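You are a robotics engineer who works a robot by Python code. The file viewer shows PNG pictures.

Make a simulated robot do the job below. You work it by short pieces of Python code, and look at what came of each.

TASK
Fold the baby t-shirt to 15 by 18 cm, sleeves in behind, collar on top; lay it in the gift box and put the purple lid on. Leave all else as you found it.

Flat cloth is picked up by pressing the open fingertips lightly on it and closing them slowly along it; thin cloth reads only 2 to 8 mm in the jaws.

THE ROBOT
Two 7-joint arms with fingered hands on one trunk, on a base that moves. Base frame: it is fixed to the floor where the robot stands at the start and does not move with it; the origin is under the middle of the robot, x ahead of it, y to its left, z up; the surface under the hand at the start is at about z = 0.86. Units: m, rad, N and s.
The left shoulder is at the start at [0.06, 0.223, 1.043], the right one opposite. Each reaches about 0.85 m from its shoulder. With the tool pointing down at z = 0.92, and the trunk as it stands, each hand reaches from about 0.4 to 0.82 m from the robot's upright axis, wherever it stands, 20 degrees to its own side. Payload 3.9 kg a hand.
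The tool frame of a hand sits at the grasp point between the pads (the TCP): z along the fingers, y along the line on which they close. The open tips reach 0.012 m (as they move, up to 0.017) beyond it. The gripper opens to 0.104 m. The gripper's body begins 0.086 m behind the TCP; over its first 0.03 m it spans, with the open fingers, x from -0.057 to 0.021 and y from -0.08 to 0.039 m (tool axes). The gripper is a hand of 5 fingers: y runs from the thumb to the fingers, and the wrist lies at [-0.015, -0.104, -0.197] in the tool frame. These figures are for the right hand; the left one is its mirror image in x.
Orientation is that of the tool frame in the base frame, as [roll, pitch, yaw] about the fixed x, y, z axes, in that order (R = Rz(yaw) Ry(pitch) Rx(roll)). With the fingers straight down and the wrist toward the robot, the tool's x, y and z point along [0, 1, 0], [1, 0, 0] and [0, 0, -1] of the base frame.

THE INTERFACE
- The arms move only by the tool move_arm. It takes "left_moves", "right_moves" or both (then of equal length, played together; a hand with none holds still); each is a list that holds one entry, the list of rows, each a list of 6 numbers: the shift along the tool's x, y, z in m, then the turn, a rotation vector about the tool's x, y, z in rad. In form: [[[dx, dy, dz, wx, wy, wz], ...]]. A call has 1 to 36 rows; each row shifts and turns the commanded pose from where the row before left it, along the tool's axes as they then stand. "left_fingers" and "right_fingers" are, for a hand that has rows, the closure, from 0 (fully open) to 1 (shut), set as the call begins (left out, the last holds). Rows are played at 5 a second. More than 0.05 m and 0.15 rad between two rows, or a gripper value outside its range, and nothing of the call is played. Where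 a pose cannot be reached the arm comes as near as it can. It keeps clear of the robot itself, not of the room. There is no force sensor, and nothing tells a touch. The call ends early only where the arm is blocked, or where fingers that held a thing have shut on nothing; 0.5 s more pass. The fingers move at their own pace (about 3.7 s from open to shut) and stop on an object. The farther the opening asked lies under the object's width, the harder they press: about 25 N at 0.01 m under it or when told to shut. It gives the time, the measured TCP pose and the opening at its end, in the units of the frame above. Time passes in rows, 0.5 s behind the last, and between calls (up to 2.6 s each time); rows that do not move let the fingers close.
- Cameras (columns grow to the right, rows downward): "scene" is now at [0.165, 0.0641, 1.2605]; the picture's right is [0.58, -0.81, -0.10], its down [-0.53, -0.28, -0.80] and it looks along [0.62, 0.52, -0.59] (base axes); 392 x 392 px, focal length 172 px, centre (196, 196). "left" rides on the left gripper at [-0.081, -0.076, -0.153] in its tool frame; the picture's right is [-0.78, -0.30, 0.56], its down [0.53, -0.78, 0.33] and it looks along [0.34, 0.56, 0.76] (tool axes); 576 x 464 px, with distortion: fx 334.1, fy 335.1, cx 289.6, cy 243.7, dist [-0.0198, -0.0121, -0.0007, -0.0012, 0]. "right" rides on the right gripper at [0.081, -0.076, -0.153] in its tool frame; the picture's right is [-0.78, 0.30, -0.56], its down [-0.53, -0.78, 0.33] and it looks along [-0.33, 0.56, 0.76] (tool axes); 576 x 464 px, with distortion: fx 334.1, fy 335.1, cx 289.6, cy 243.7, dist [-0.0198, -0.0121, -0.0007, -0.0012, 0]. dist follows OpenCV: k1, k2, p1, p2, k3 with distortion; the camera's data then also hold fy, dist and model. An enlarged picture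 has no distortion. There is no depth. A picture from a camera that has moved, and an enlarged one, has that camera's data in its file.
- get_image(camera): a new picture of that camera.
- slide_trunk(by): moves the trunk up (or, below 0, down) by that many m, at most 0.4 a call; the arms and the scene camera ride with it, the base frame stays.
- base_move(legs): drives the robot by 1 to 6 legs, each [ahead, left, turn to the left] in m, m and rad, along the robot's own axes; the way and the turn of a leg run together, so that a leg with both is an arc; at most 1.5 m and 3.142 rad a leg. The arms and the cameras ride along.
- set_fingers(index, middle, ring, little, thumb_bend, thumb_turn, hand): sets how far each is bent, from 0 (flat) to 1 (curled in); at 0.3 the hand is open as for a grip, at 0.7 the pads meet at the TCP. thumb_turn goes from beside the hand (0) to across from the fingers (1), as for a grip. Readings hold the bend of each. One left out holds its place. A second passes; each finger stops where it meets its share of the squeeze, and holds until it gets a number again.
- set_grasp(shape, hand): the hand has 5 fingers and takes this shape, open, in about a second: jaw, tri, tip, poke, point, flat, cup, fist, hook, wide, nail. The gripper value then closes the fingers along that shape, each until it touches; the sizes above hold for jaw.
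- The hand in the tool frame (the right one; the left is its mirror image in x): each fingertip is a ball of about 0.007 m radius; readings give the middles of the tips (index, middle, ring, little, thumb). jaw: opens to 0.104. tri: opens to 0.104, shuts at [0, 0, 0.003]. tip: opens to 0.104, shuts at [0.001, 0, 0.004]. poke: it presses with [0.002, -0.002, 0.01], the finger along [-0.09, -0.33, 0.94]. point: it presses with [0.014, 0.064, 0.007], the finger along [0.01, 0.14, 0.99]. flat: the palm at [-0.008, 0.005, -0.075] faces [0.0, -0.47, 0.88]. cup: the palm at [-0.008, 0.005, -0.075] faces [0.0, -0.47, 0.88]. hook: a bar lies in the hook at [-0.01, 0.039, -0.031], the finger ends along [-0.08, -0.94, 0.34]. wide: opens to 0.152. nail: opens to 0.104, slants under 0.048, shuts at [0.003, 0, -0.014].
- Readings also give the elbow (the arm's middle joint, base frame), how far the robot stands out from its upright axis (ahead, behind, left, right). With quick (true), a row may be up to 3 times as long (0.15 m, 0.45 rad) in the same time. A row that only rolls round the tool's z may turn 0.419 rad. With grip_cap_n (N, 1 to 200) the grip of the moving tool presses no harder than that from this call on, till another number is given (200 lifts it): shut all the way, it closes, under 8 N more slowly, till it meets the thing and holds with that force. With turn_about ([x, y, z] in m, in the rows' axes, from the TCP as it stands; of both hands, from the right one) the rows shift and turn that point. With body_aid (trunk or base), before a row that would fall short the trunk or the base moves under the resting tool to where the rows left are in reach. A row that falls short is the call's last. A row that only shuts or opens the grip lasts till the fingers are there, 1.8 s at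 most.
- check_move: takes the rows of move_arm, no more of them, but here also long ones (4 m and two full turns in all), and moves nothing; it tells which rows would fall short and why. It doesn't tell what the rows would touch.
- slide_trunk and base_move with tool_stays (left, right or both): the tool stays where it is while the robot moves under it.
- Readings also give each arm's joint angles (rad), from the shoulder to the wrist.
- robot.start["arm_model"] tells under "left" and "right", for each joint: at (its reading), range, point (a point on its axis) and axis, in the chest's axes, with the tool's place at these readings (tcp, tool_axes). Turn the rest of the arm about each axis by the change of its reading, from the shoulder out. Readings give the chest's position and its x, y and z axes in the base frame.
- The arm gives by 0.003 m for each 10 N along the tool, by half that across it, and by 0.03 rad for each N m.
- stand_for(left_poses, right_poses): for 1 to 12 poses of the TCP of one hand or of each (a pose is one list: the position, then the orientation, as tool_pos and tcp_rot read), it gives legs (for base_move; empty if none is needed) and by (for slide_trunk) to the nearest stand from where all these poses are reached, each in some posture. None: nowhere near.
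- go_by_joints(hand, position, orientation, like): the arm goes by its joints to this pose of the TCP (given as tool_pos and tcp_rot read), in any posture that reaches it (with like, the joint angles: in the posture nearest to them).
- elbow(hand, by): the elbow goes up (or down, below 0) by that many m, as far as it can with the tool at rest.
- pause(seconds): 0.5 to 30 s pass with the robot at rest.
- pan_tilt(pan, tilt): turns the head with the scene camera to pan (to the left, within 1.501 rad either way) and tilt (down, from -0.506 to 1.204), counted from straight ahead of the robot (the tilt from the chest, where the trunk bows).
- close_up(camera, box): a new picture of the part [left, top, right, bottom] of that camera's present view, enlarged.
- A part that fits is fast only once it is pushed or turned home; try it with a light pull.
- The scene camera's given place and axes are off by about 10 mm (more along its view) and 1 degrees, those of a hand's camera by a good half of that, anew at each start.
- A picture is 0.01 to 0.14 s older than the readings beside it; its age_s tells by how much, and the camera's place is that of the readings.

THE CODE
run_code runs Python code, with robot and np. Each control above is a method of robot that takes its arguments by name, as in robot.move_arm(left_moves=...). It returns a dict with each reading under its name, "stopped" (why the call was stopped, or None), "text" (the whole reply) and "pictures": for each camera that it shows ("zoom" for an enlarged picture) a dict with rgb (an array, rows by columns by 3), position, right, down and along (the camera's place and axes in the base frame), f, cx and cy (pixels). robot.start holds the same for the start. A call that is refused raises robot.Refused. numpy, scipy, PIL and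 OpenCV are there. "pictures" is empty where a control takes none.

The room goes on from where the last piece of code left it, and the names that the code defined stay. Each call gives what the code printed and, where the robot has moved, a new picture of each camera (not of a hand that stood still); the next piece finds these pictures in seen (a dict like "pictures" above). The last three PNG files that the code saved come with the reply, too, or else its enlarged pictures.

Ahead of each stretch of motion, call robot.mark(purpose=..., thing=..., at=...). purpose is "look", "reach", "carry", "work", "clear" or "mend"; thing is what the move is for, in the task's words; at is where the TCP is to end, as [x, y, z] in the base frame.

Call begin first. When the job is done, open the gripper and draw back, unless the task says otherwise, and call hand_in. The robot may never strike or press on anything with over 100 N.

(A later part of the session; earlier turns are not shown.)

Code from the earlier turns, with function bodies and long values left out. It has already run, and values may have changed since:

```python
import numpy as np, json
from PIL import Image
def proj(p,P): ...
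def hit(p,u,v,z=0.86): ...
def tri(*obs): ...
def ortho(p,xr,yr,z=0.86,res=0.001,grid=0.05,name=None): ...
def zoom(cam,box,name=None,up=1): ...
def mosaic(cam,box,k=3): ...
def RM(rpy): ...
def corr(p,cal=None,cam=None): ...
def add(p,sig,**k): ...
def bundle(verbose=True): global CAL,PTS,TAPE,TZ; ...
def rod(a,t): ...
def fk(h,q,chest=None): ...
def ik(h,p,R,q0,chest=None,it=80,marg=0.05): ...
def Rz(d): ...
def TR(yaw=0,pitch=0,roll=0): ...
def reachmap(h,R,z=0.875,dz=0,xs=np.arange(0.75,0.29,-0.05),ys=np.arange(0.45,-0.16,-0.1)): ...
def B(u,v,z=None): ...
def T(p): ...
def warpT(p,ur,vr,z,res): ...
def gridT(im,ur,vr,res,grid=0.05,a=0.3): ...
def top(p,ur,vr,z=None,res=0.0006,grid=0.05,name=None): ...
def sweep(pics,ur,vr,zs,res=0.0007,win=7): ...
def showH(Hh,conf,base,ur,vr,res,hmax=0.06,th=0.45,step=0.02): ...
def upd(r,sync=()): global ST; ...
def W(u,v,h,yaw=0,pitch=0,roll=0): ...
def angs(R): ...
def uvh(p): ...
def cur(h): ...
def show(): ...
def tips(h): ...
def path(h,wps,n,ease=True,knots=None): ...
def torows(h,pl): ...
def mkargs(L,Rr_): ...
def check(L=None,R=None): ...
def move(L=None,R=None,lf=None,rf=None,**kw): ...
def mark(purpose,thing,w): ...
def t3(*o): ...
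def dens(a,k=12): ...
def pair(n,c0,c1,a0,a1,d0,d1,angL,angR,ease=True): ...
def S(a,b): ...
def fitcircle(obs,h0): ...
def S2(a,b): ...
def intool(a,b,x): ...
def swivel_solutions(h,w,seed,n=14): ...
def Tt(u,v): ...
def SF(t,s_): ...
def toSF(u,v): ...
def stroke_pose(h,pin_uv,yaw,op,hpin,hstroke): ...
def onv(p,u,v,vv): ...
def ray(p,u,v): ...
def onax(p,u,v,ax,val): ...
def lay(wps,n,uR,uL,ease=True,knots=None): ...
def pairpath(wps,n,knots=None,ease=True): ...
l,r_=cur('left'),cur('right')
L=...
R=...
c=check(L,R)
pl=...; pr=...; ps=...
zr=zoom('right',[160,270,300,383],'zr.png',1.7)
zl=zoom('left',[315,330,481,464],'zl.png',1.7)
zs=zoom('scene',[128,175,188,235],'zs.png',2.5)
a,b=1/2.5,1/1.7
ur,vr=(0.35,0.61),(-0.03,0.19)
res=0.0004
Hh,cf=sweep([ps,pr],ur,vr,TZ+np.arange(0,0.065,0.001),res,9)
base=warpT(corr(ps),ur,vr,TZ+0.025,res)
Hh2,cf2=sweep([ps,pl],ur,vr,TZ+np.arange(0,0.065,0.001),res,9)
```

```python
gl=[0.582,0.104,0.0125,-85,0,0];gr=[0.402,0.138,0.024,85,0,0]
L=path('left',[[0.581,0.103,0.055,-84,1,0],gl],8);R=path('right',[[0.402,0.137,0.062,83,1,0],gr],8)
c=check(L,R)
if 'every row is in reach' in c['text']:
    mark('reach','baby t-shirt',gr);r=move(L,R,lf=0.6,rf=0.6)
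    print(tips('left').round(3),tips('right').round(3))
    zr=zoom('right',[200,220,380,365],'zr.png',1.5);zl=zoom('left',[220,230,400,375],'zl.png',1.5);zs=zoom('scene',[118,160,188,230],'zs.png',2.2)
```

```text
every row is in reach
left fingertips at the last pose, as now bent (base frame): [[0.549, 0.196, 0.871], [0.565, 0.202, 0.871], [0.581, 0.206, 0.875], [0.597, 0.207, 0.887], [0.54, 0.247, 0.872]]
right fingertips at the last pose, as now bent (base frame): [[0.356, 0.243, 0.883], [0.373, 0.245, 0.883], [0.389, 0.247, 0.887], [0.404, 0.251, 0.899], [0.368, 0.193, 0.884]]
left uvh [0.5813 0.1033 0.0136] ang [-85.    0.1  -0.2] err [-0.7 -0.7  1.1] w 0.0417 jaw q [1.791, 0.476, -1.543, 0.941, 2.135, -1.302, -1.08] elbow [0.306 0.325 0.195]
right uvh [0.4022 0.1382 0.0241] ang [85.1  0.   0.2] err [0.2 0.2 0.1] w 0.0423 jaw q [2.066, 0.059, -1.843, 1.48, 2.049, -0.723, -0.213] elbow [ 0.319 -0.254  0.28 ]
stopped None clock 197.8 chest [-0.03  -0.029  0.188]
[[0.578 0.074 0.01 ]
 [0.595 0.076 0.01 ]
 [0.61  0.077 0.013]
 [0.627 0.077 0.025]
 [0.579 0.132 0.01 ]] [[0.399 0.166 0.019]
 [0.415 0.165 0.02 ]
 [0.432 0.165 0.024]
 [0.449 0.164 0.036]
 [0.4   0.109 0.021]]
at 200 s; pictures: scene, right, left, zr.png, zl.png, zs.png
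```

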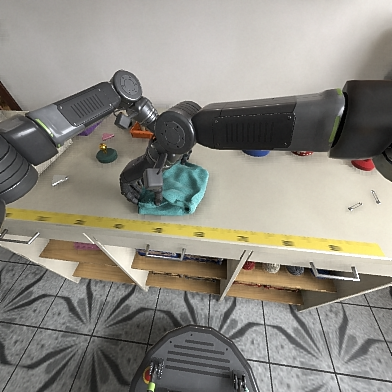

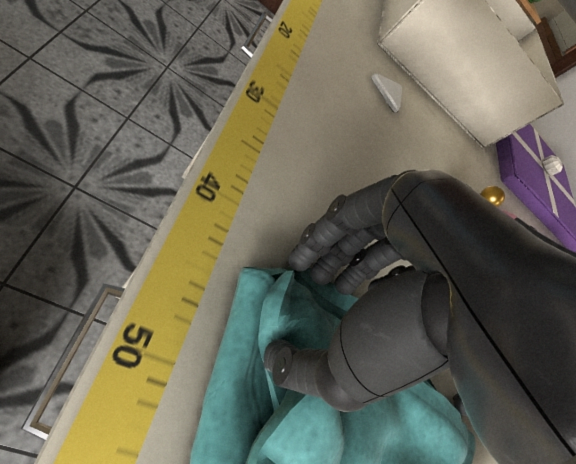

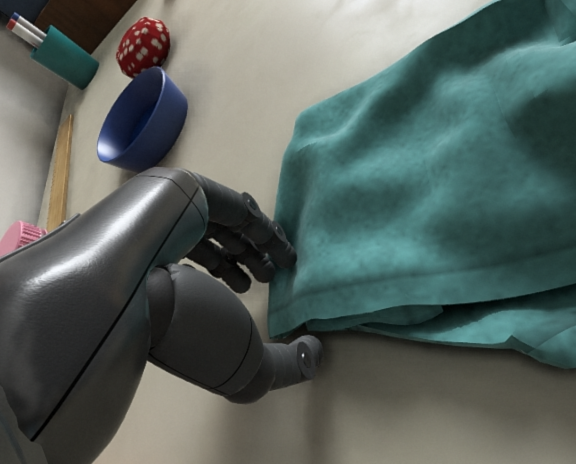

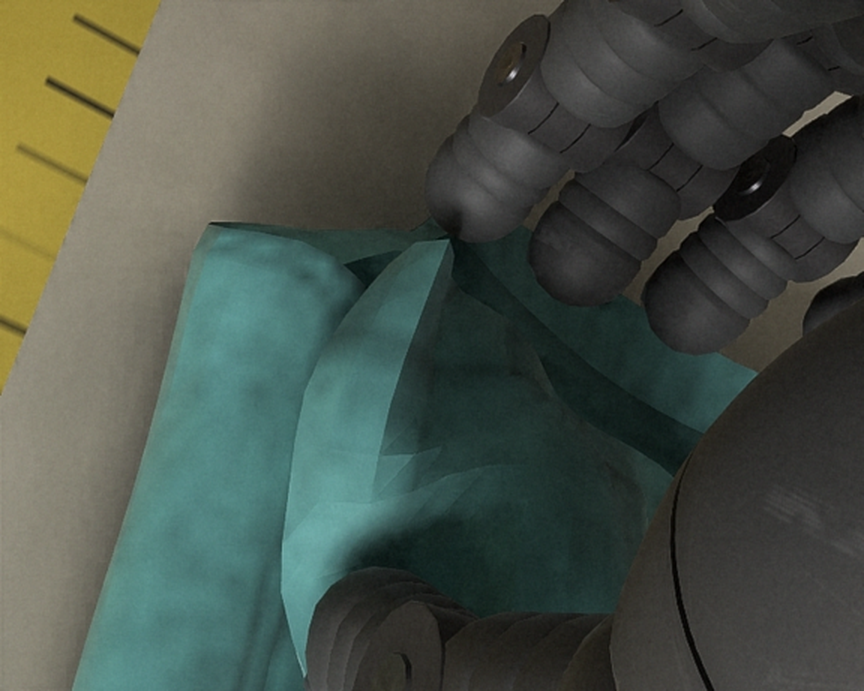

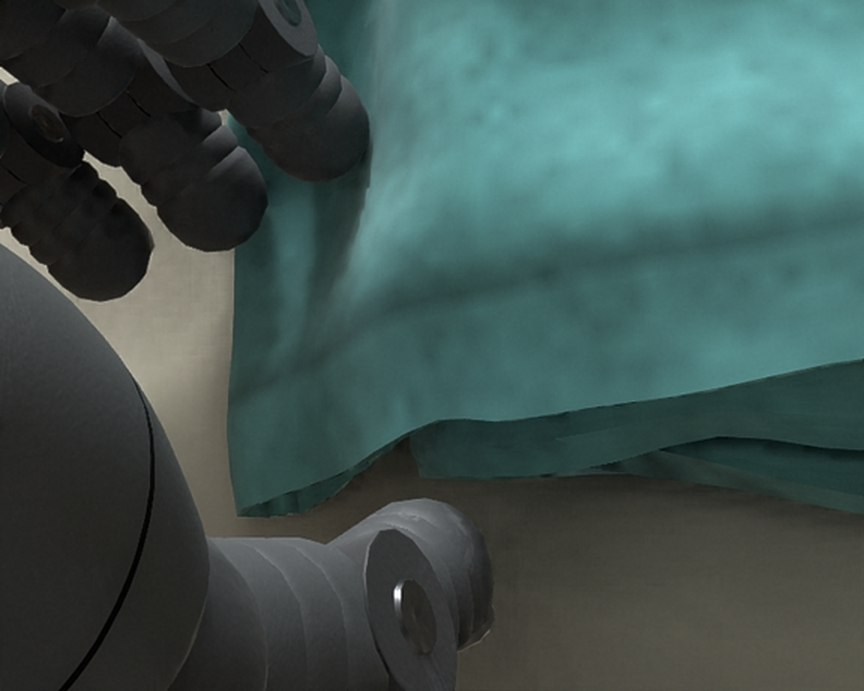

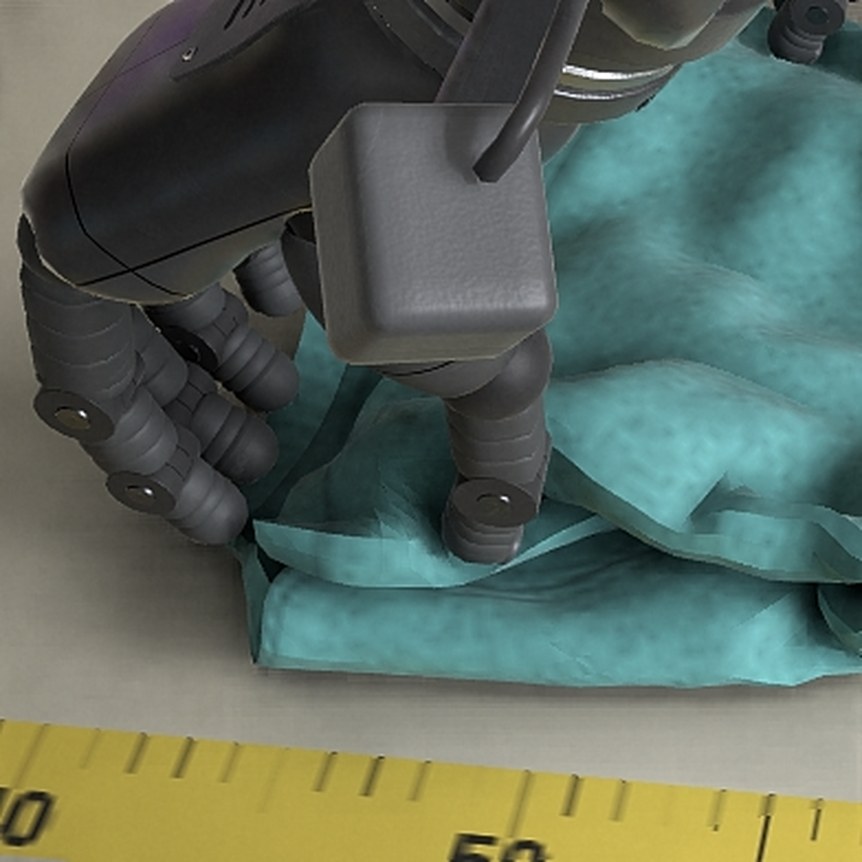

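```python
gl2=[0.586,0.104,0.0125,-85,0,0];gr2=[0.402,0.139,0.0255,85,0,0]
L=np.vstack([path('left',[gl2],3,ease=False),np.tile(gl2,(6,1))]);R=np.vstack([path('right',[gr2],3,ease=False),np.tile(gr2,(6,1))])
t=np.array([0.12,0.35,0.62,0.85,1.0])[:,None]
L=np.vstack([L,np.array(gl2)+t*np.array([-0.002,-0.006,0.05,0,0,0])]);R=np.vstack([R,np.array(gr2)+t*np.array([-0.002,-0.008,0.042,0,0,0])])
mark('work','baby t-shirt',R[-1]);r=move(L,R,lf=1,rf=1)
ps=mosaic('scene',[90,130,230,235],6);Image.fromarray(ps['rgb']).save('s.png')
zr=zoom('right',[170,230,420,432],'zr.png',1.5);zl=zoom('left',[230,200,530,442],'zl.png',1.5)
```

```text
left uvh [0.5835 0.097  0.0637] ang [-85.    0.1  -0.2] err [-0.5 -1.   1.2] w 0.0 jaw q [1.859, 0.438, -1.501, 0.883, 2.129, -1.389, -1.042] elbow [0.308 0.313 0.217]
right uvh [0.4005 0.1309 0.0679] ang [85.1  0.1  0.1] err [ 0.5 -0.1  0.4] w 0.0 jaw q [2.115, 0.091, -1.772, 1.48, 2.082, -0.812, -0.213] elbow [ 0.313 -0.264  0.296]
stopped None clock 204.1 chest [-0.03  -0.03   0.188]
at 205 s; pictures: scene, right, left, s.png, zr.png, zl.png
```

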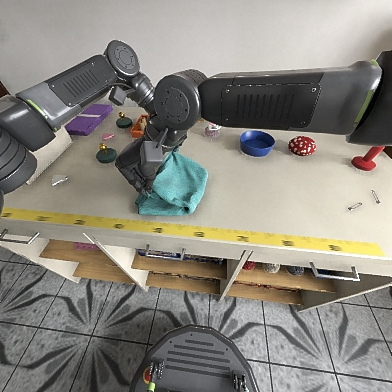

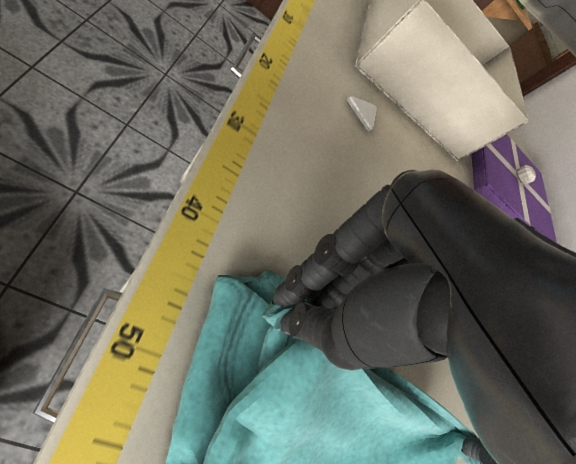

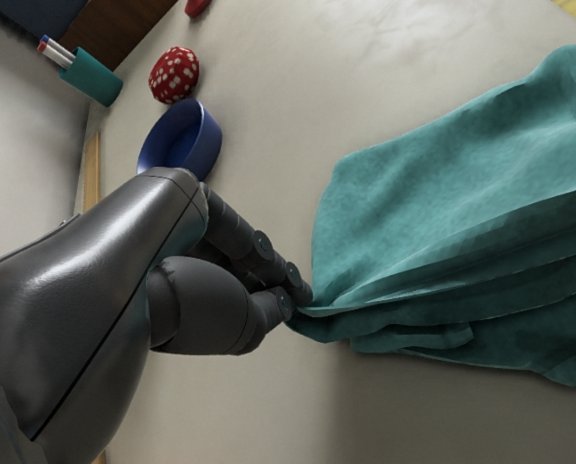

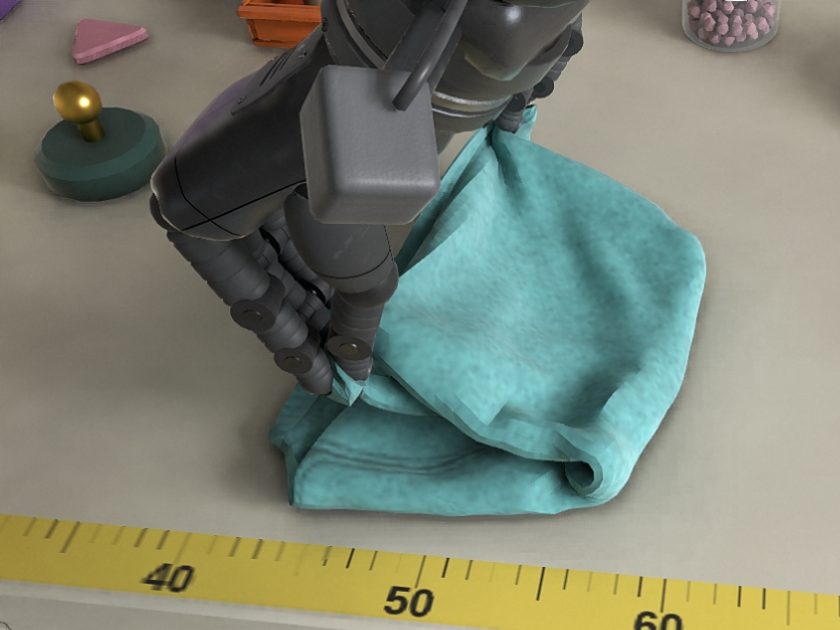

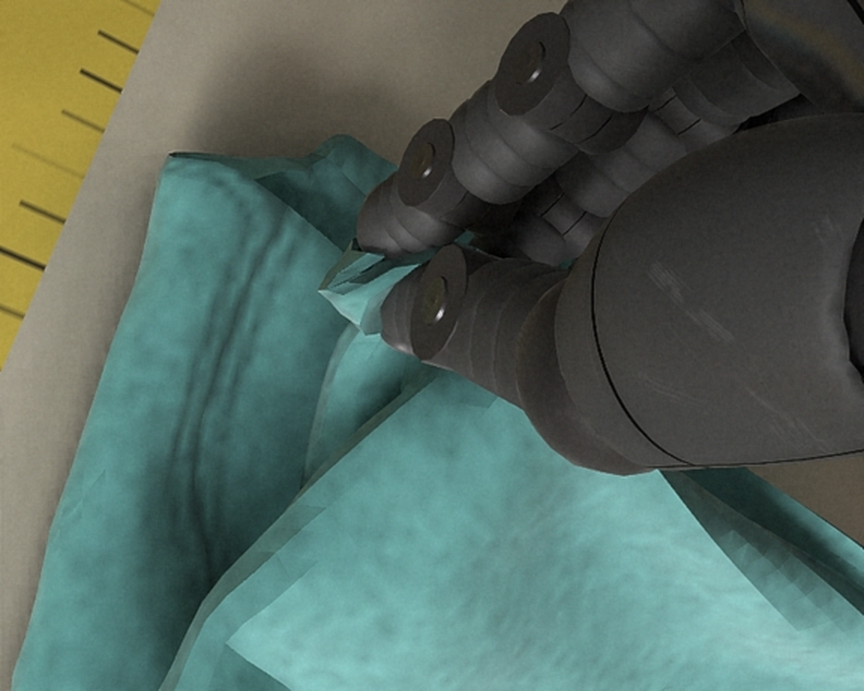

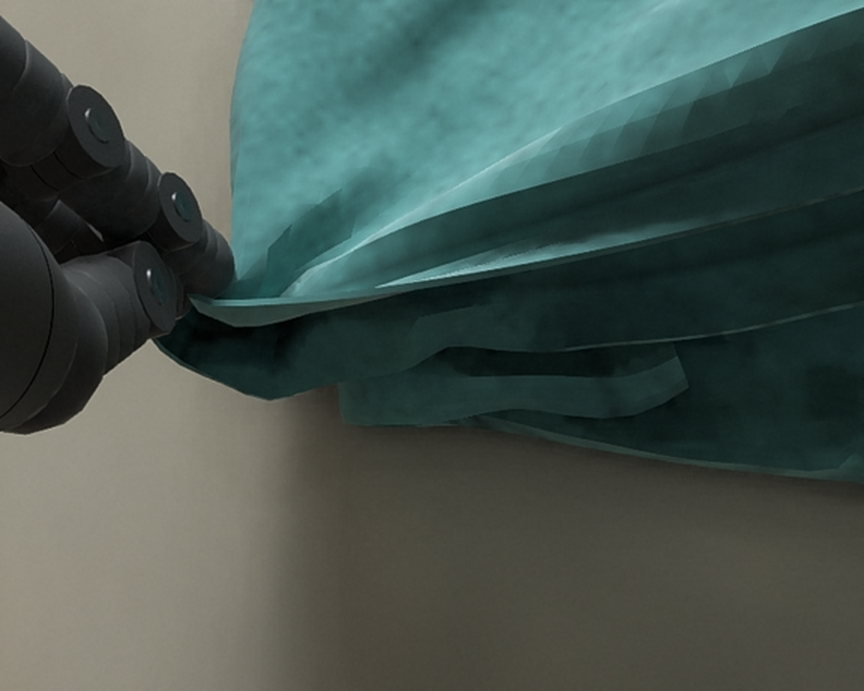

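```python
L=path('left',[[0.578,0.04,0.112,-85,0,0],[0.572,-0.03,0.118,-85,0,0],[0.568,-0.095,0.08,-85,0,0],[0.566,-0.13,0.045,-85,0,0]],14)
R=path('right',[[0.393,0.07,0.118,85,0,0],[0.385,-0.005,0.125,85,0,0],[0.379,-0.08,0.085,85,0,0],[0.376,-0.12,0.045,85,0,0]],14)
c=check(L,R)
if 'every row is in reach' in c['text']:
    mark('mend','baby t-shirt',R[-1]);r=move(L,R)
    ps=mosaic('scene',[110,130,290,240],6);Image.fromarray(ps['rgb']).save('s.png')
    Image.fromarray(top(ps,(0.33,0.65),(-0.2,0.22),z=TZ+0.01,res=0.0004,grid=0.05)).save('t.png')
```

```text
every row is in reach
left fingertips at the last pose, as now bent (base frame): [[0.574, -0.013, 0.903], [0.593, -0.008, 0.902], [0.607, -0.002, 0.907], [0.622, 0.001, 0.92], [0.583, -0.012, 0.907]]
right fingertips at the last pose, as now bent (base frame): [[0.386, -0.039, 0.903], [0.407, -0.035, 0.902], [0.42, -0.037, 0.907], [0.436, -0.032, 0.919], [0.396, -0.047, 0.904]]
left uvh [ 0.5661 -0.1303  0.0449] ang [-84.9  -0.1   0.2] err [ 0.1 -0.3 -0.1] w 0.0 jaw q [1.852, -0.031, -1.543, 0.696, 2.072, -1.197, -0.819] elbow [0.331 0.162 0.216]
right uvh [ 0.3767 -0.1196  0.0449] ang [85.1  0.2  0.2] err [ 0.7  0.4 -0.1] w 0.0 jaw q [2.107, 0.841, -1.81, 1.977, 2.091, -0.916, -0.492] elbow [ 0.225 -0.485  0.259]
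stopped None clock 208.6 chest [-0.03  -0.032  0.188]
at 209 s; pictures: scene, right, left, s.png, t.png
```

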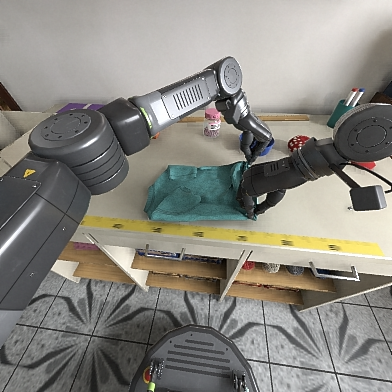

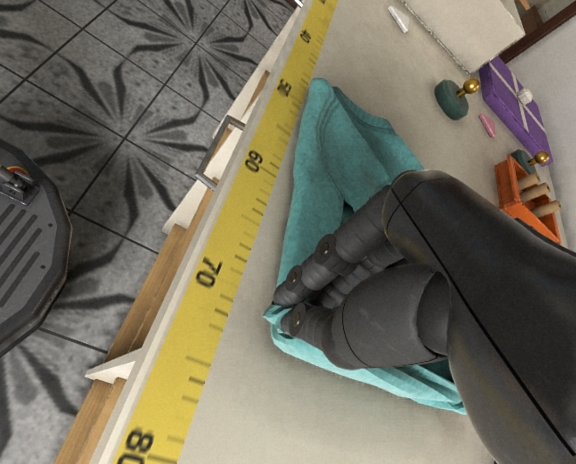

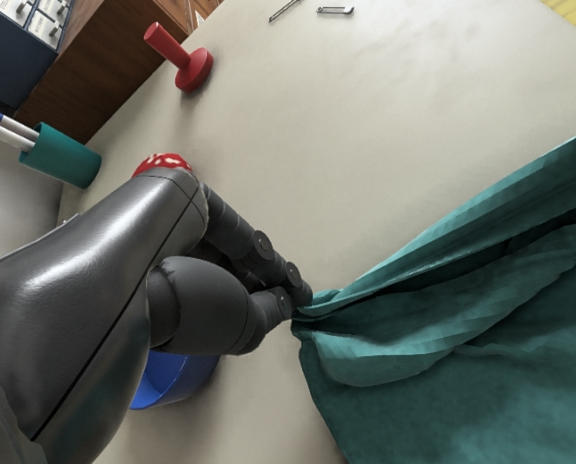

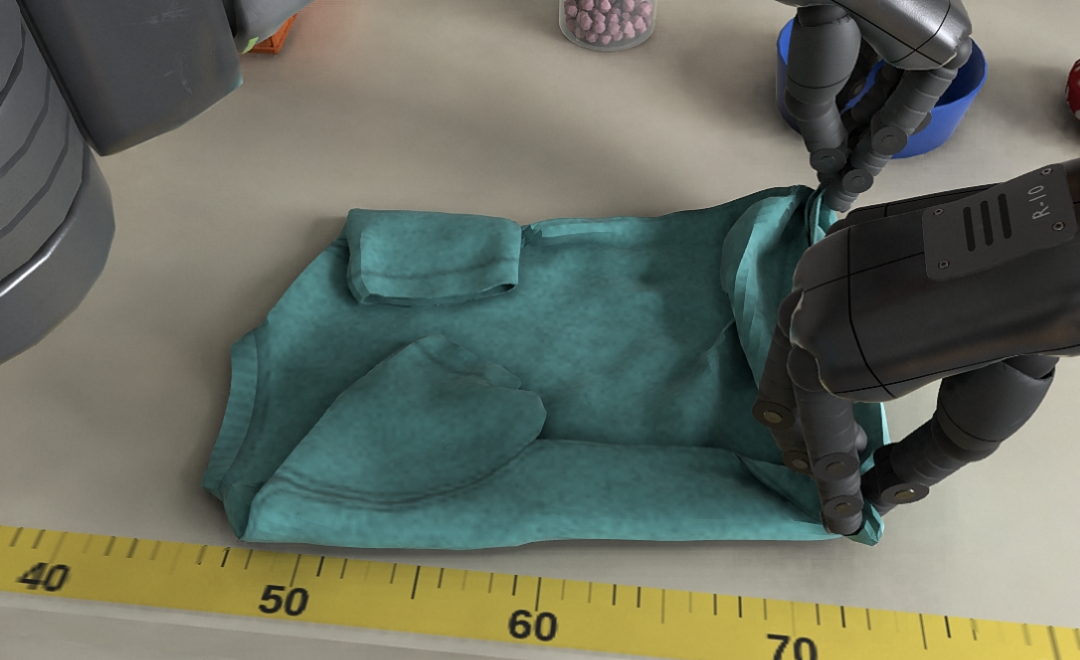

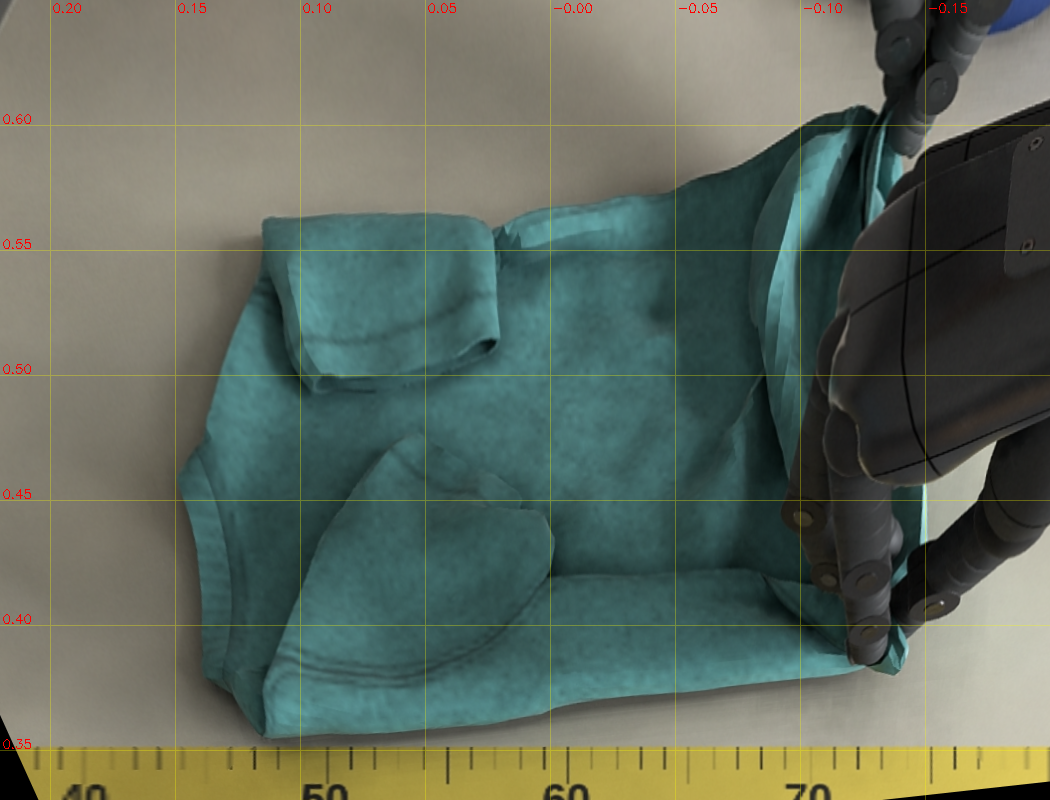

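```python
pl=mosaic('left',[250,130,576,464],3);Image.fromarray(pl['rgb']).save('l.png')
zs=zoom('scene',[215,148,275,208],'zs.png',2.5);zs['cam']='scene'
pr=mosaic('right',[240,60,480,430],3);Image.fromarray(pr['rgb']).save('r.png')
```

```text
at 209 s; pictures: l.png, zs.png, r.png
```

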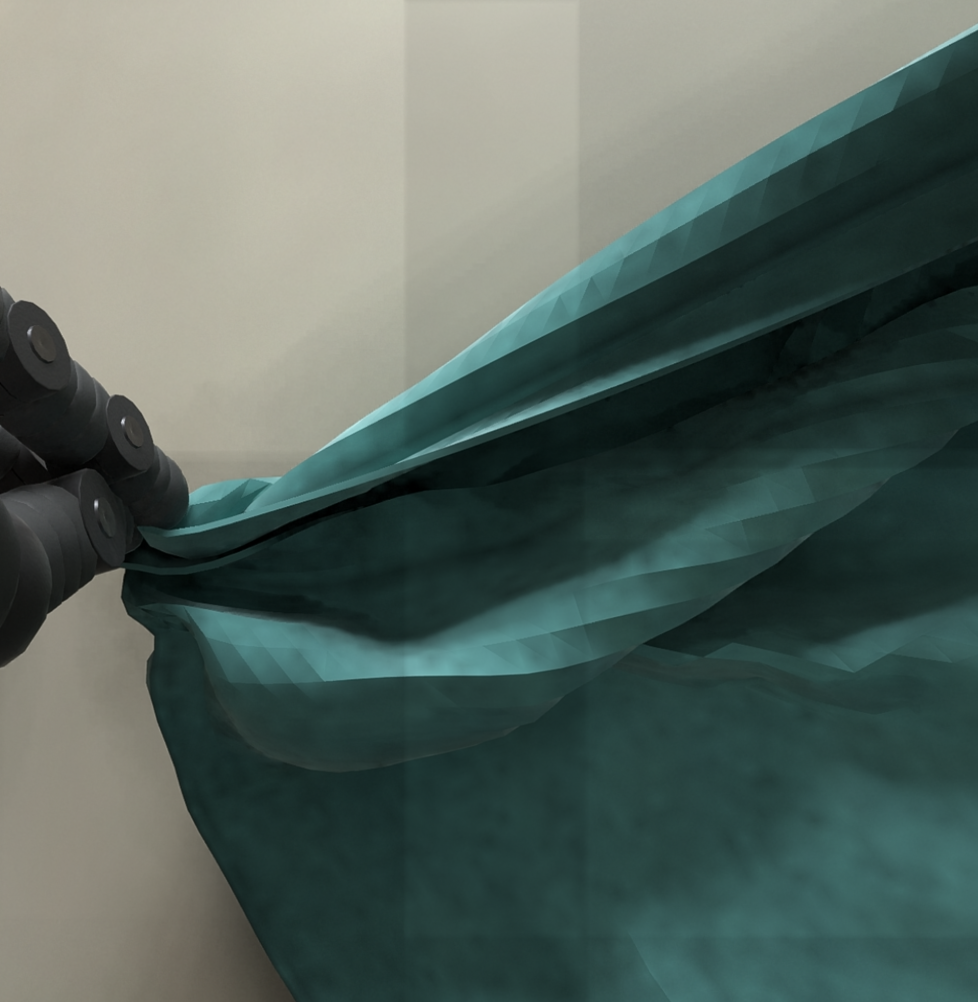

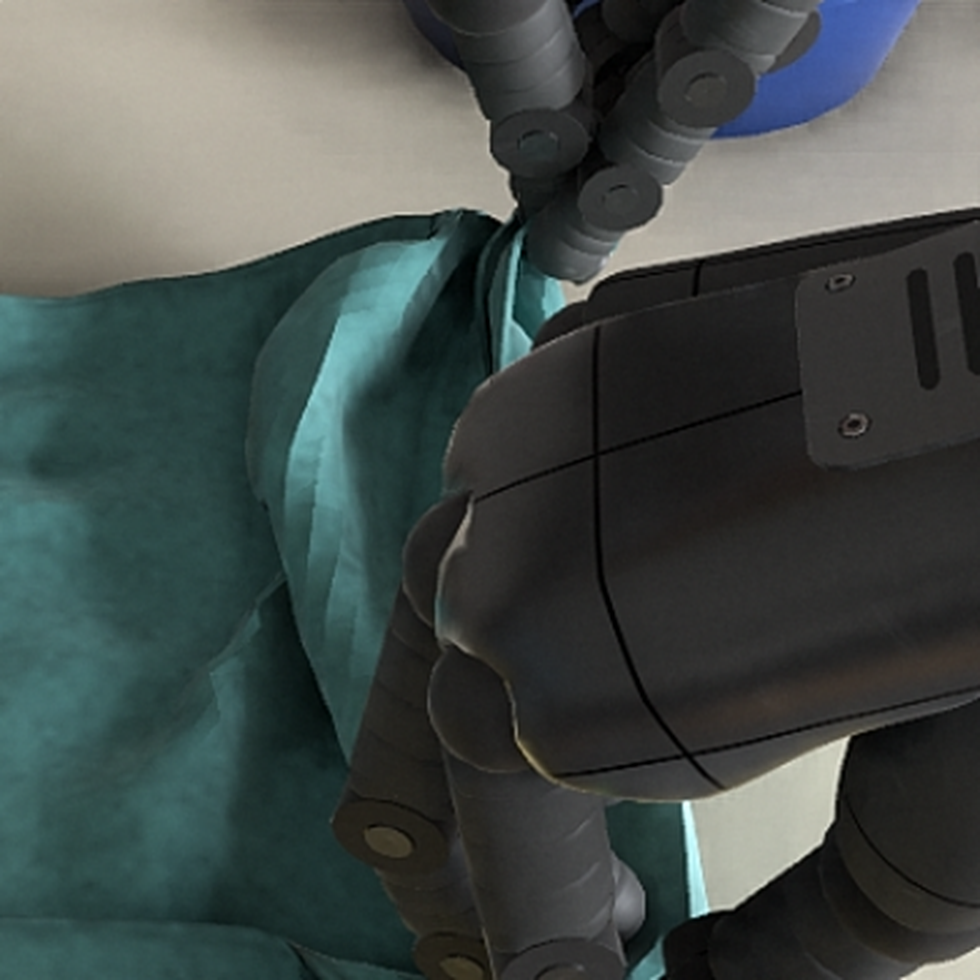

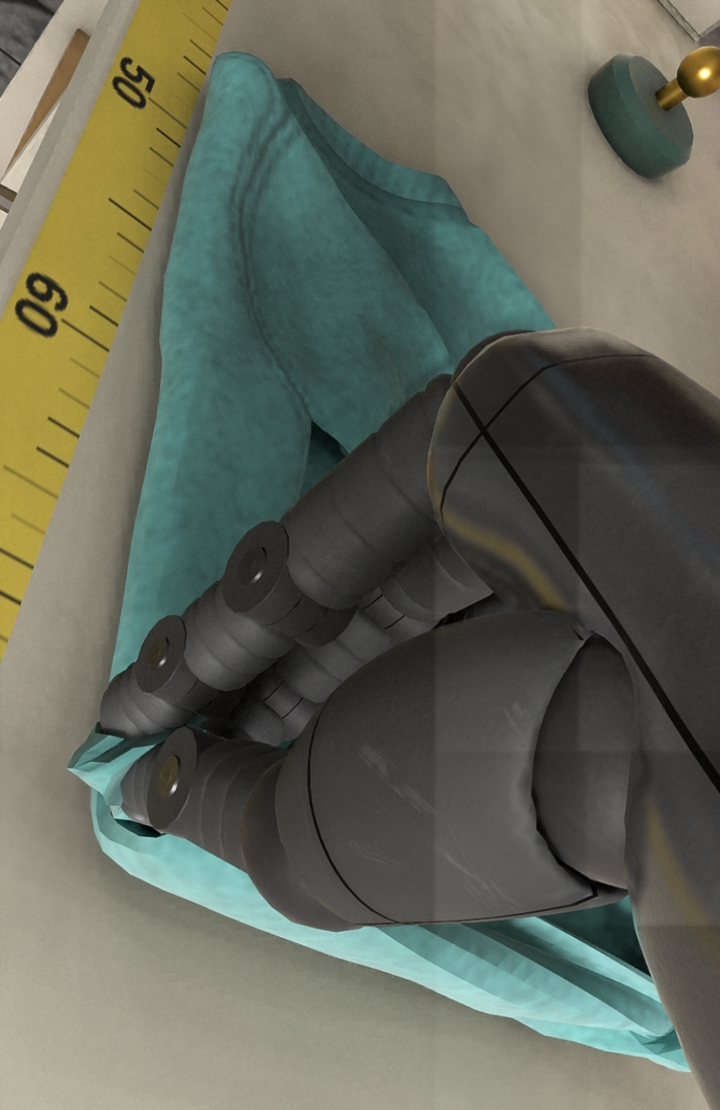

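```python
L=path('left',[[0.552,-0.148,0.036,-85,0,0],[0.549,-0.156,0.026,-85,0,0],[0.549,-0.158,0.019,-85,0,0]],11,knots=[0,0.4,0.7,1])
R=path('right',[[0.366,-0.143,0.040,80,0,0],[0.388,-0.152,0.038,60,0,0],[0.408,-0.155,0.024,40,0,0]],11,knots=[0,0.4,0.7,1])
c=check(L,R)
if 'every row is in reach' in c['text']:
    mark('mend','baby t-shirt',R[-1]);r=move(L,R)
    ps=mosaic('scene',[120,130,300,240],6);Image.fromarray(ps['rgb']).save('s.png')
    Image.fromarray(top(ps,(0.33,0.65),(-0.22,0.2),z=TZ+0.01,res=0.0004,grid=0.05)).save('t.png')
```

```text
!! big row right_moves 0.011279654172655926 0.16095566933331287
every row is in reach
left fingertips at the last pose, as now bent (base frame): [[0.563, -0.044, 0.877], [0.583, -0.038, 0.877], [0.597, -0.033, 0.882], [0.611, -0.03, 0.894], [0.572, -0.043, 0.881]]
right fingertips at the last pose, as now bent (base frame): [[0.427, -0.062, 0.882], [0.445, -0.073, 0.881], [0.453, -0.084, 0.886], [0.467, -0.092, 0.898], [0.429, -0.075, 0.883]]
!! big row right_moves 0.011279654172655926 0.16095566933331287
Traceback (most recent call last):
  File "code107", line 6, in <module>
    mark('mend','baby t-shirt',R[-1]);r=move(L,R)
                                        ~~~~^^^^^
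  File "code11", line 54, in move
    r=robot.move_arm(**a,**kw);upd(r)
Refused: row 7 steps farther than a row can; nothing moved
at 209 s; pictures: scene
```

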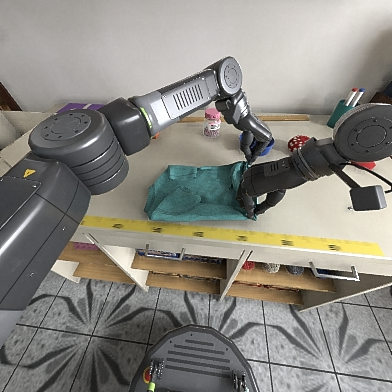

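```python
L=path('left',[[0.552,-0.148,0.036,-85,0,0],[0.549,-0.156,0.026,-85,0,0],[0.549,-0.158,0.019,-85,0,0]],13,knots=[0,0.4,0.7,1])
R=path('right',[[0.366,-0.143,0.040,76,0,0],[0.388,-0.152,0.038,58,0,0],[0.408,-0.155,0.024,40,0,0]],13,knots=[0,0.4,0.7,1])
mark('mend','baby t-shirt',R[-1]);r=move(L,R)
ps=mosaic('scene',[120,130,300,240],6);Image.fromarray(ps['rgb']).save('s.png')
Image.fromarray(top(ps,(0.33,0.65),(-0.22,0.2),z=TZ+0.01,res=0.0004,grid=0.05)).save('t.png')
```

```text
left uvh [ 0.5488 -0.1583  0.0197] ang [-85.   -0.2   0.2] err [-0.2 -0.3  0.7] w 0.0 jaw q [1.826, -0.052, -1.599, 0.768, 2.072, -1.107, -0.761] elbow [0.33  0.156 0.208]
right uvh [ 0.4086 -0.1552  0.0244] ang [40.1 -0.1  0.1] err [ 0.6 -0.2  0.4] w 0.0 jaw q [2.267, 0.89, -2.04, 2.157, 1.428, -0.801, 0.653] elbow [ 0.201 -0.497  0.284]
stopped None clock 211.9 chest [-0.031 -0.032  0.189]
at 212 s; pictures: scene, right, left, s.png, t.png
```

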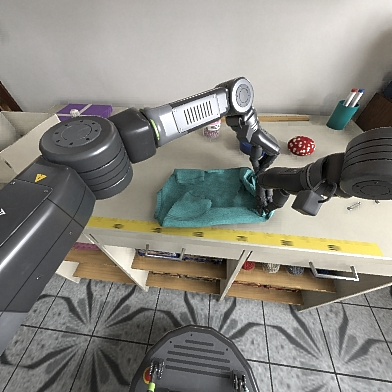

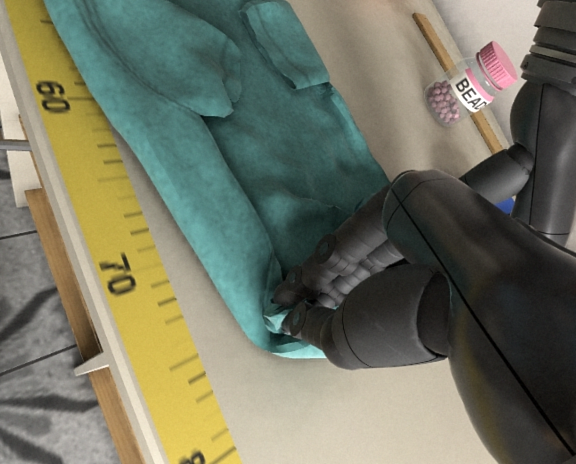

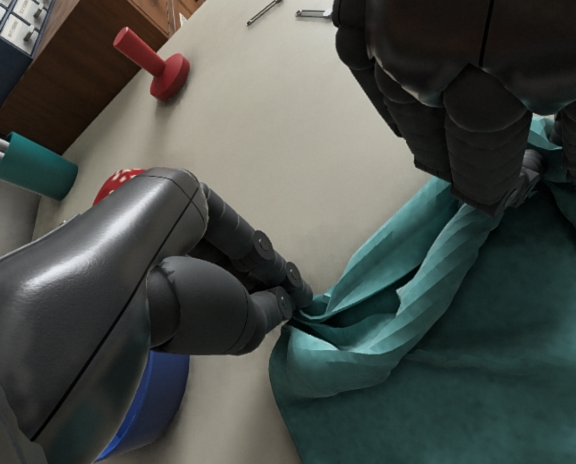

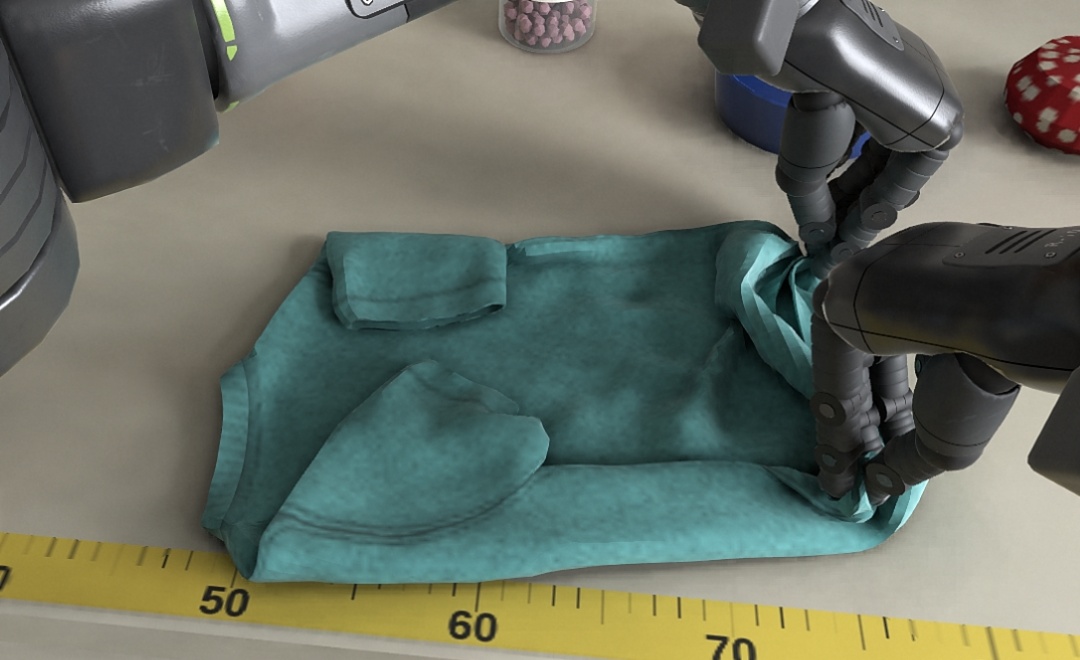

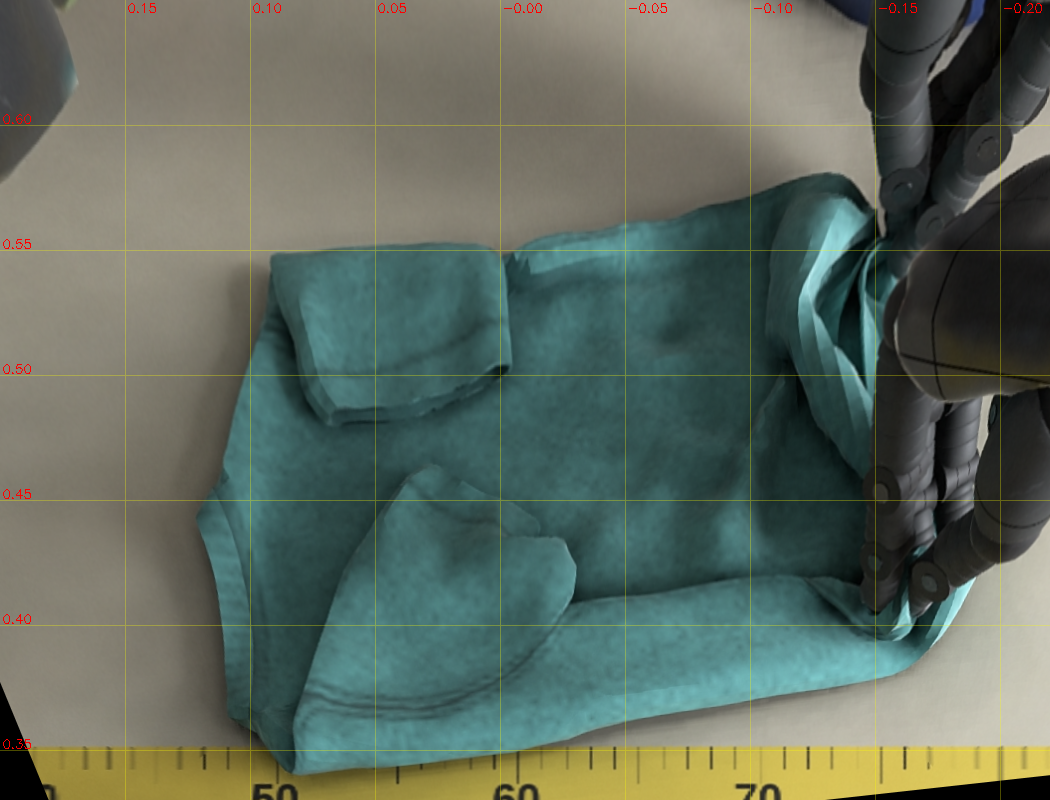

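```python
l,r_=cur('left'),cur('right')
L=np.vstack([np.tile(l,(3,1)),path('left',[l+[0,-0.016,0.014,0,0,0],l+[0,-0.018,0.06,5,0,0],[0.525,-0.07,0.115,-50,3,0],[0.49,0.045,0.11,-12,3,0]],19,knots=[0,0.14,0.3,0.62,1])])
R=np.vstack([np.tile(r_,(3,1)),path('right',[r_+[-0.002,-0.016,0.014,0,0,0],r_+[-0.002,-0.022,0.06,0,0,0],[0.44,-0.185,0.105,30,3,0],[0.535,-0.15,0.11,10,3,0]],19,knots=[0,0.14,0.3,0.62,1])])
c=check(L,R)
if 'every row is in reach' in c['text']:
    mark('reach','baby t-shirt',L[-1]);r=move(L,R,lf=0.66,rf=0.66)
    ps=mosaic('scene',[120,130,300,240],6);Image.fromarray(ps['rgb']).save('s.png')
    pr=mosaic('right',[0,200,576,464],3);pl=mosaic('left',[0,200,576,464],3)
    Image.fromarray(np.vstack([top(p,(0.33,0.62),(-0.25,0.15),z=TZ+0.01,res=0.0005,grid=0.05) for p in (ps,)])).save('t.png')
    Image.fromarray(np.hstack([top(p,(0.33,0.62),(-0.25,0.15),z=TZ+0.01,res=0.0005,grid=0.05) for p in (pl,pr)])).save('t2.png')
```

```text
every row is in reach
left fingertips at the last pose, as now bent (base frame): [[0.471, 0.138, 0.969], [0.472, 0.157, 0.968], [0.47, 0.173, 0.973], [0.47, 0.188, 0.985], [0.472, 0.147, 0.973]]
right fingertips at the last pose, as now bent (base frame): [[0.553, -0.029, 0.968], [0.563, -0.048, 0.967], [0.564, -0.061, 0.972], [0.572, -0.075, 0.984], [0.55, -0.041, 0.969]]
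left uvh [0.4892 0.0442 0.11  ] ang [-11.9   3.1  -0.1] err [-0.8 -0.8  0. ] w 0.0354 jaw q [2.494, 0.513, -2.108, 1.874, 1.487, -0.939, 1.203] elbow [0.229 0.338 0.372]
right uvh [ 0.5361 -0.1504  0.11  ] ang [10.1  2.8  0.2] err [ 1.1 -0.4  0. ] w 0.0359 jaw q [2.37, 0.6, -2.03, 1.726, 1.478, -0.986, 1.014] elbow [ 0.239 -0.424  0.337]
stopped None clock 218.5 chest [-0.03  -0.031  0.187]
at 218 s; pictures: scene, right, left, s.png, t.png, t2.png
```

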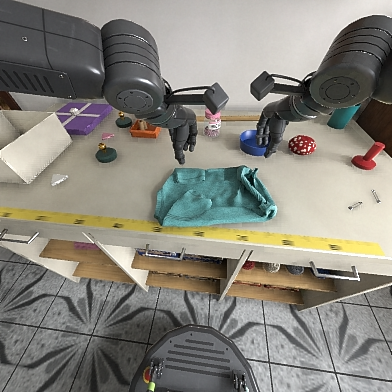

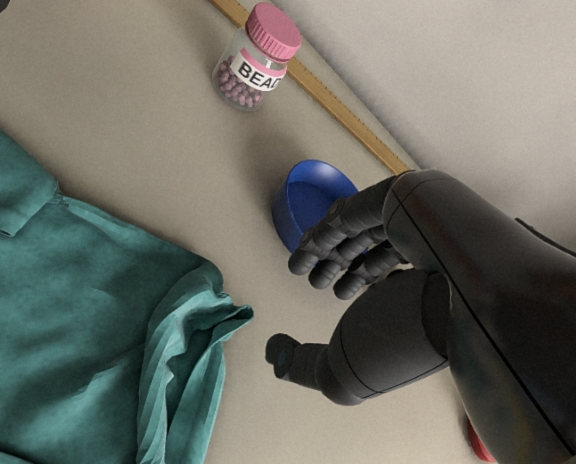

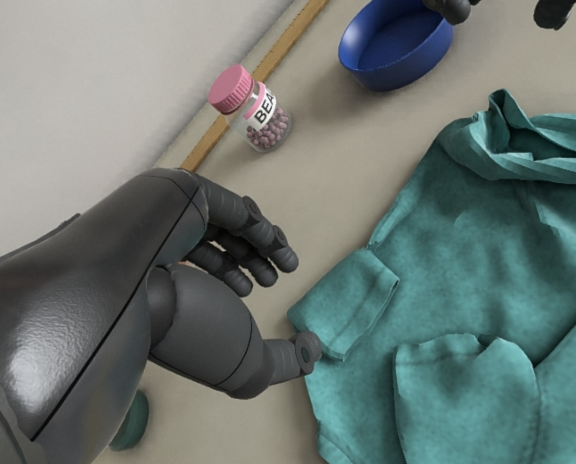

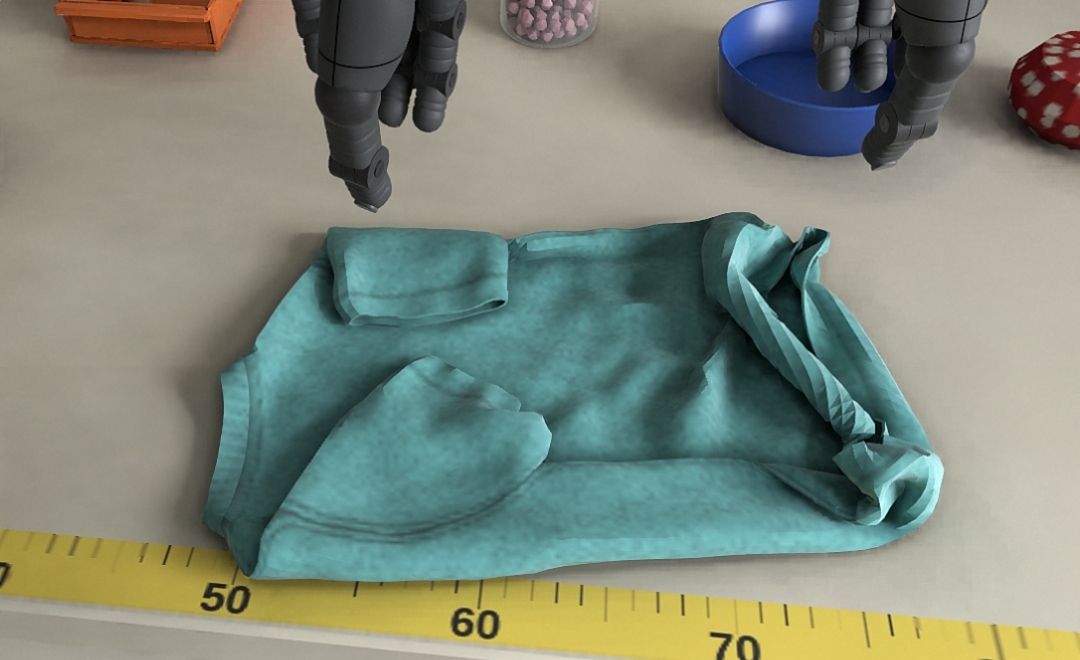

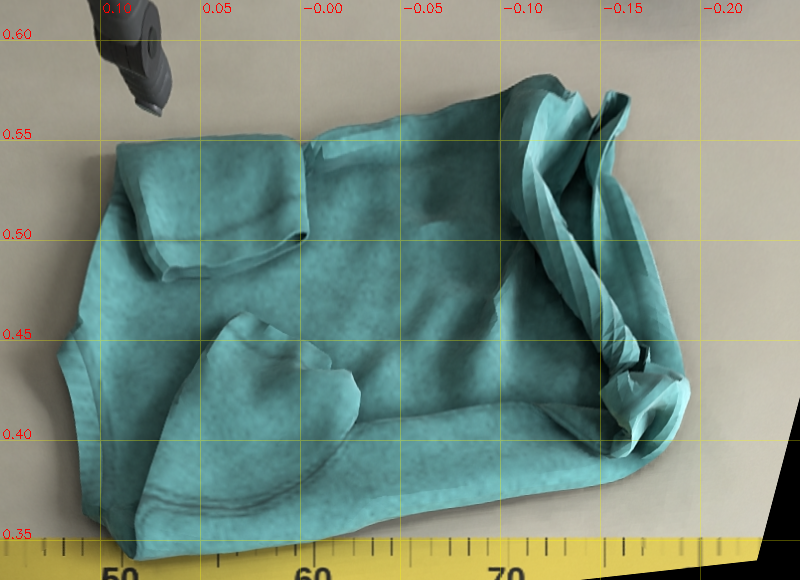

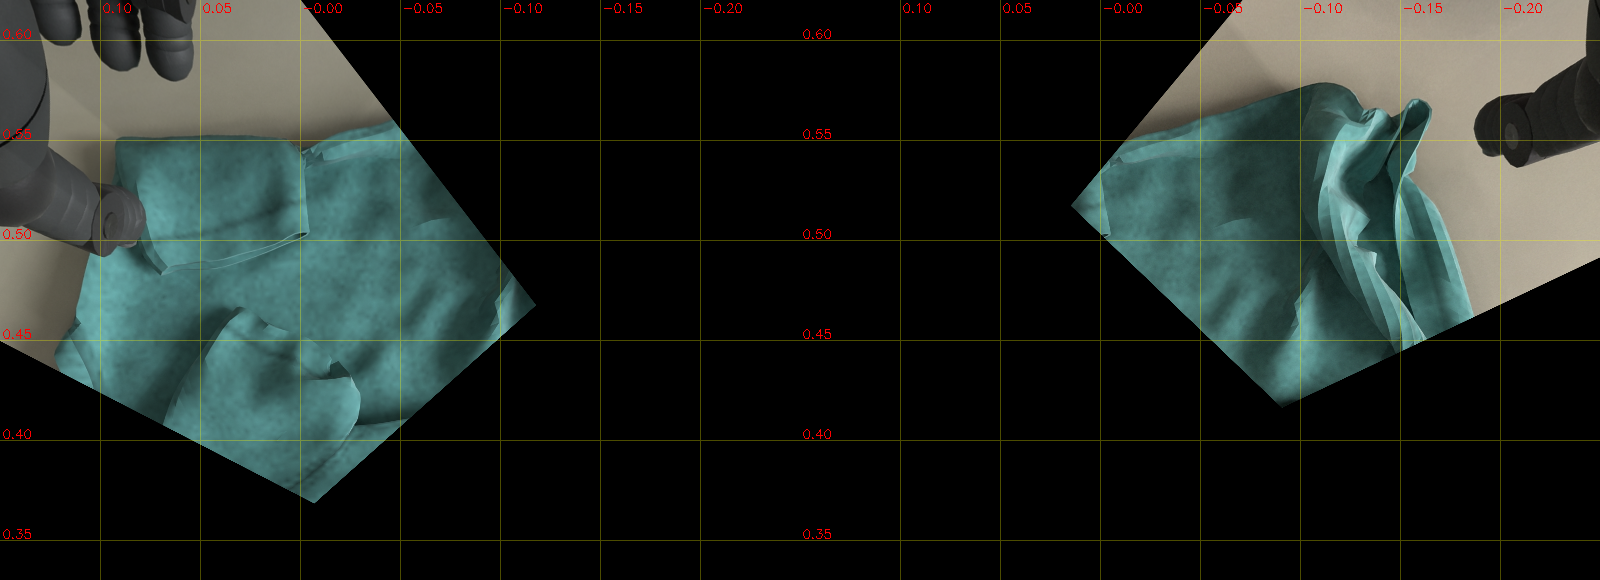

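```python
pr=mosaic('right',[100,230,290,464],4);Image.fromarray(pr['rgb']).save('r.png')
zs=mosaic('scene',[230,160,290,225],6);Image.fromarray(zs['rgb']).resize((900,975),Image.LANCZOS).save('zs.png')
ur,vr=(0.36,0.60),(-0.21,-0.03);res=0.0003
Hh,cf=sweep([ps,pr],ur,vr,TZ+np.arange(0,0.065,0.001),res,10)
base=warpT(corr(ps),ur,vr,TZ+0.02,res)
Image.fromarray(showH(Hh,cf,base,ur,vr,res,step=0.0075,th=0.45)).save('h.png')
```

```text
at 218 s; pictures: r.png, zs.png, h.png
```

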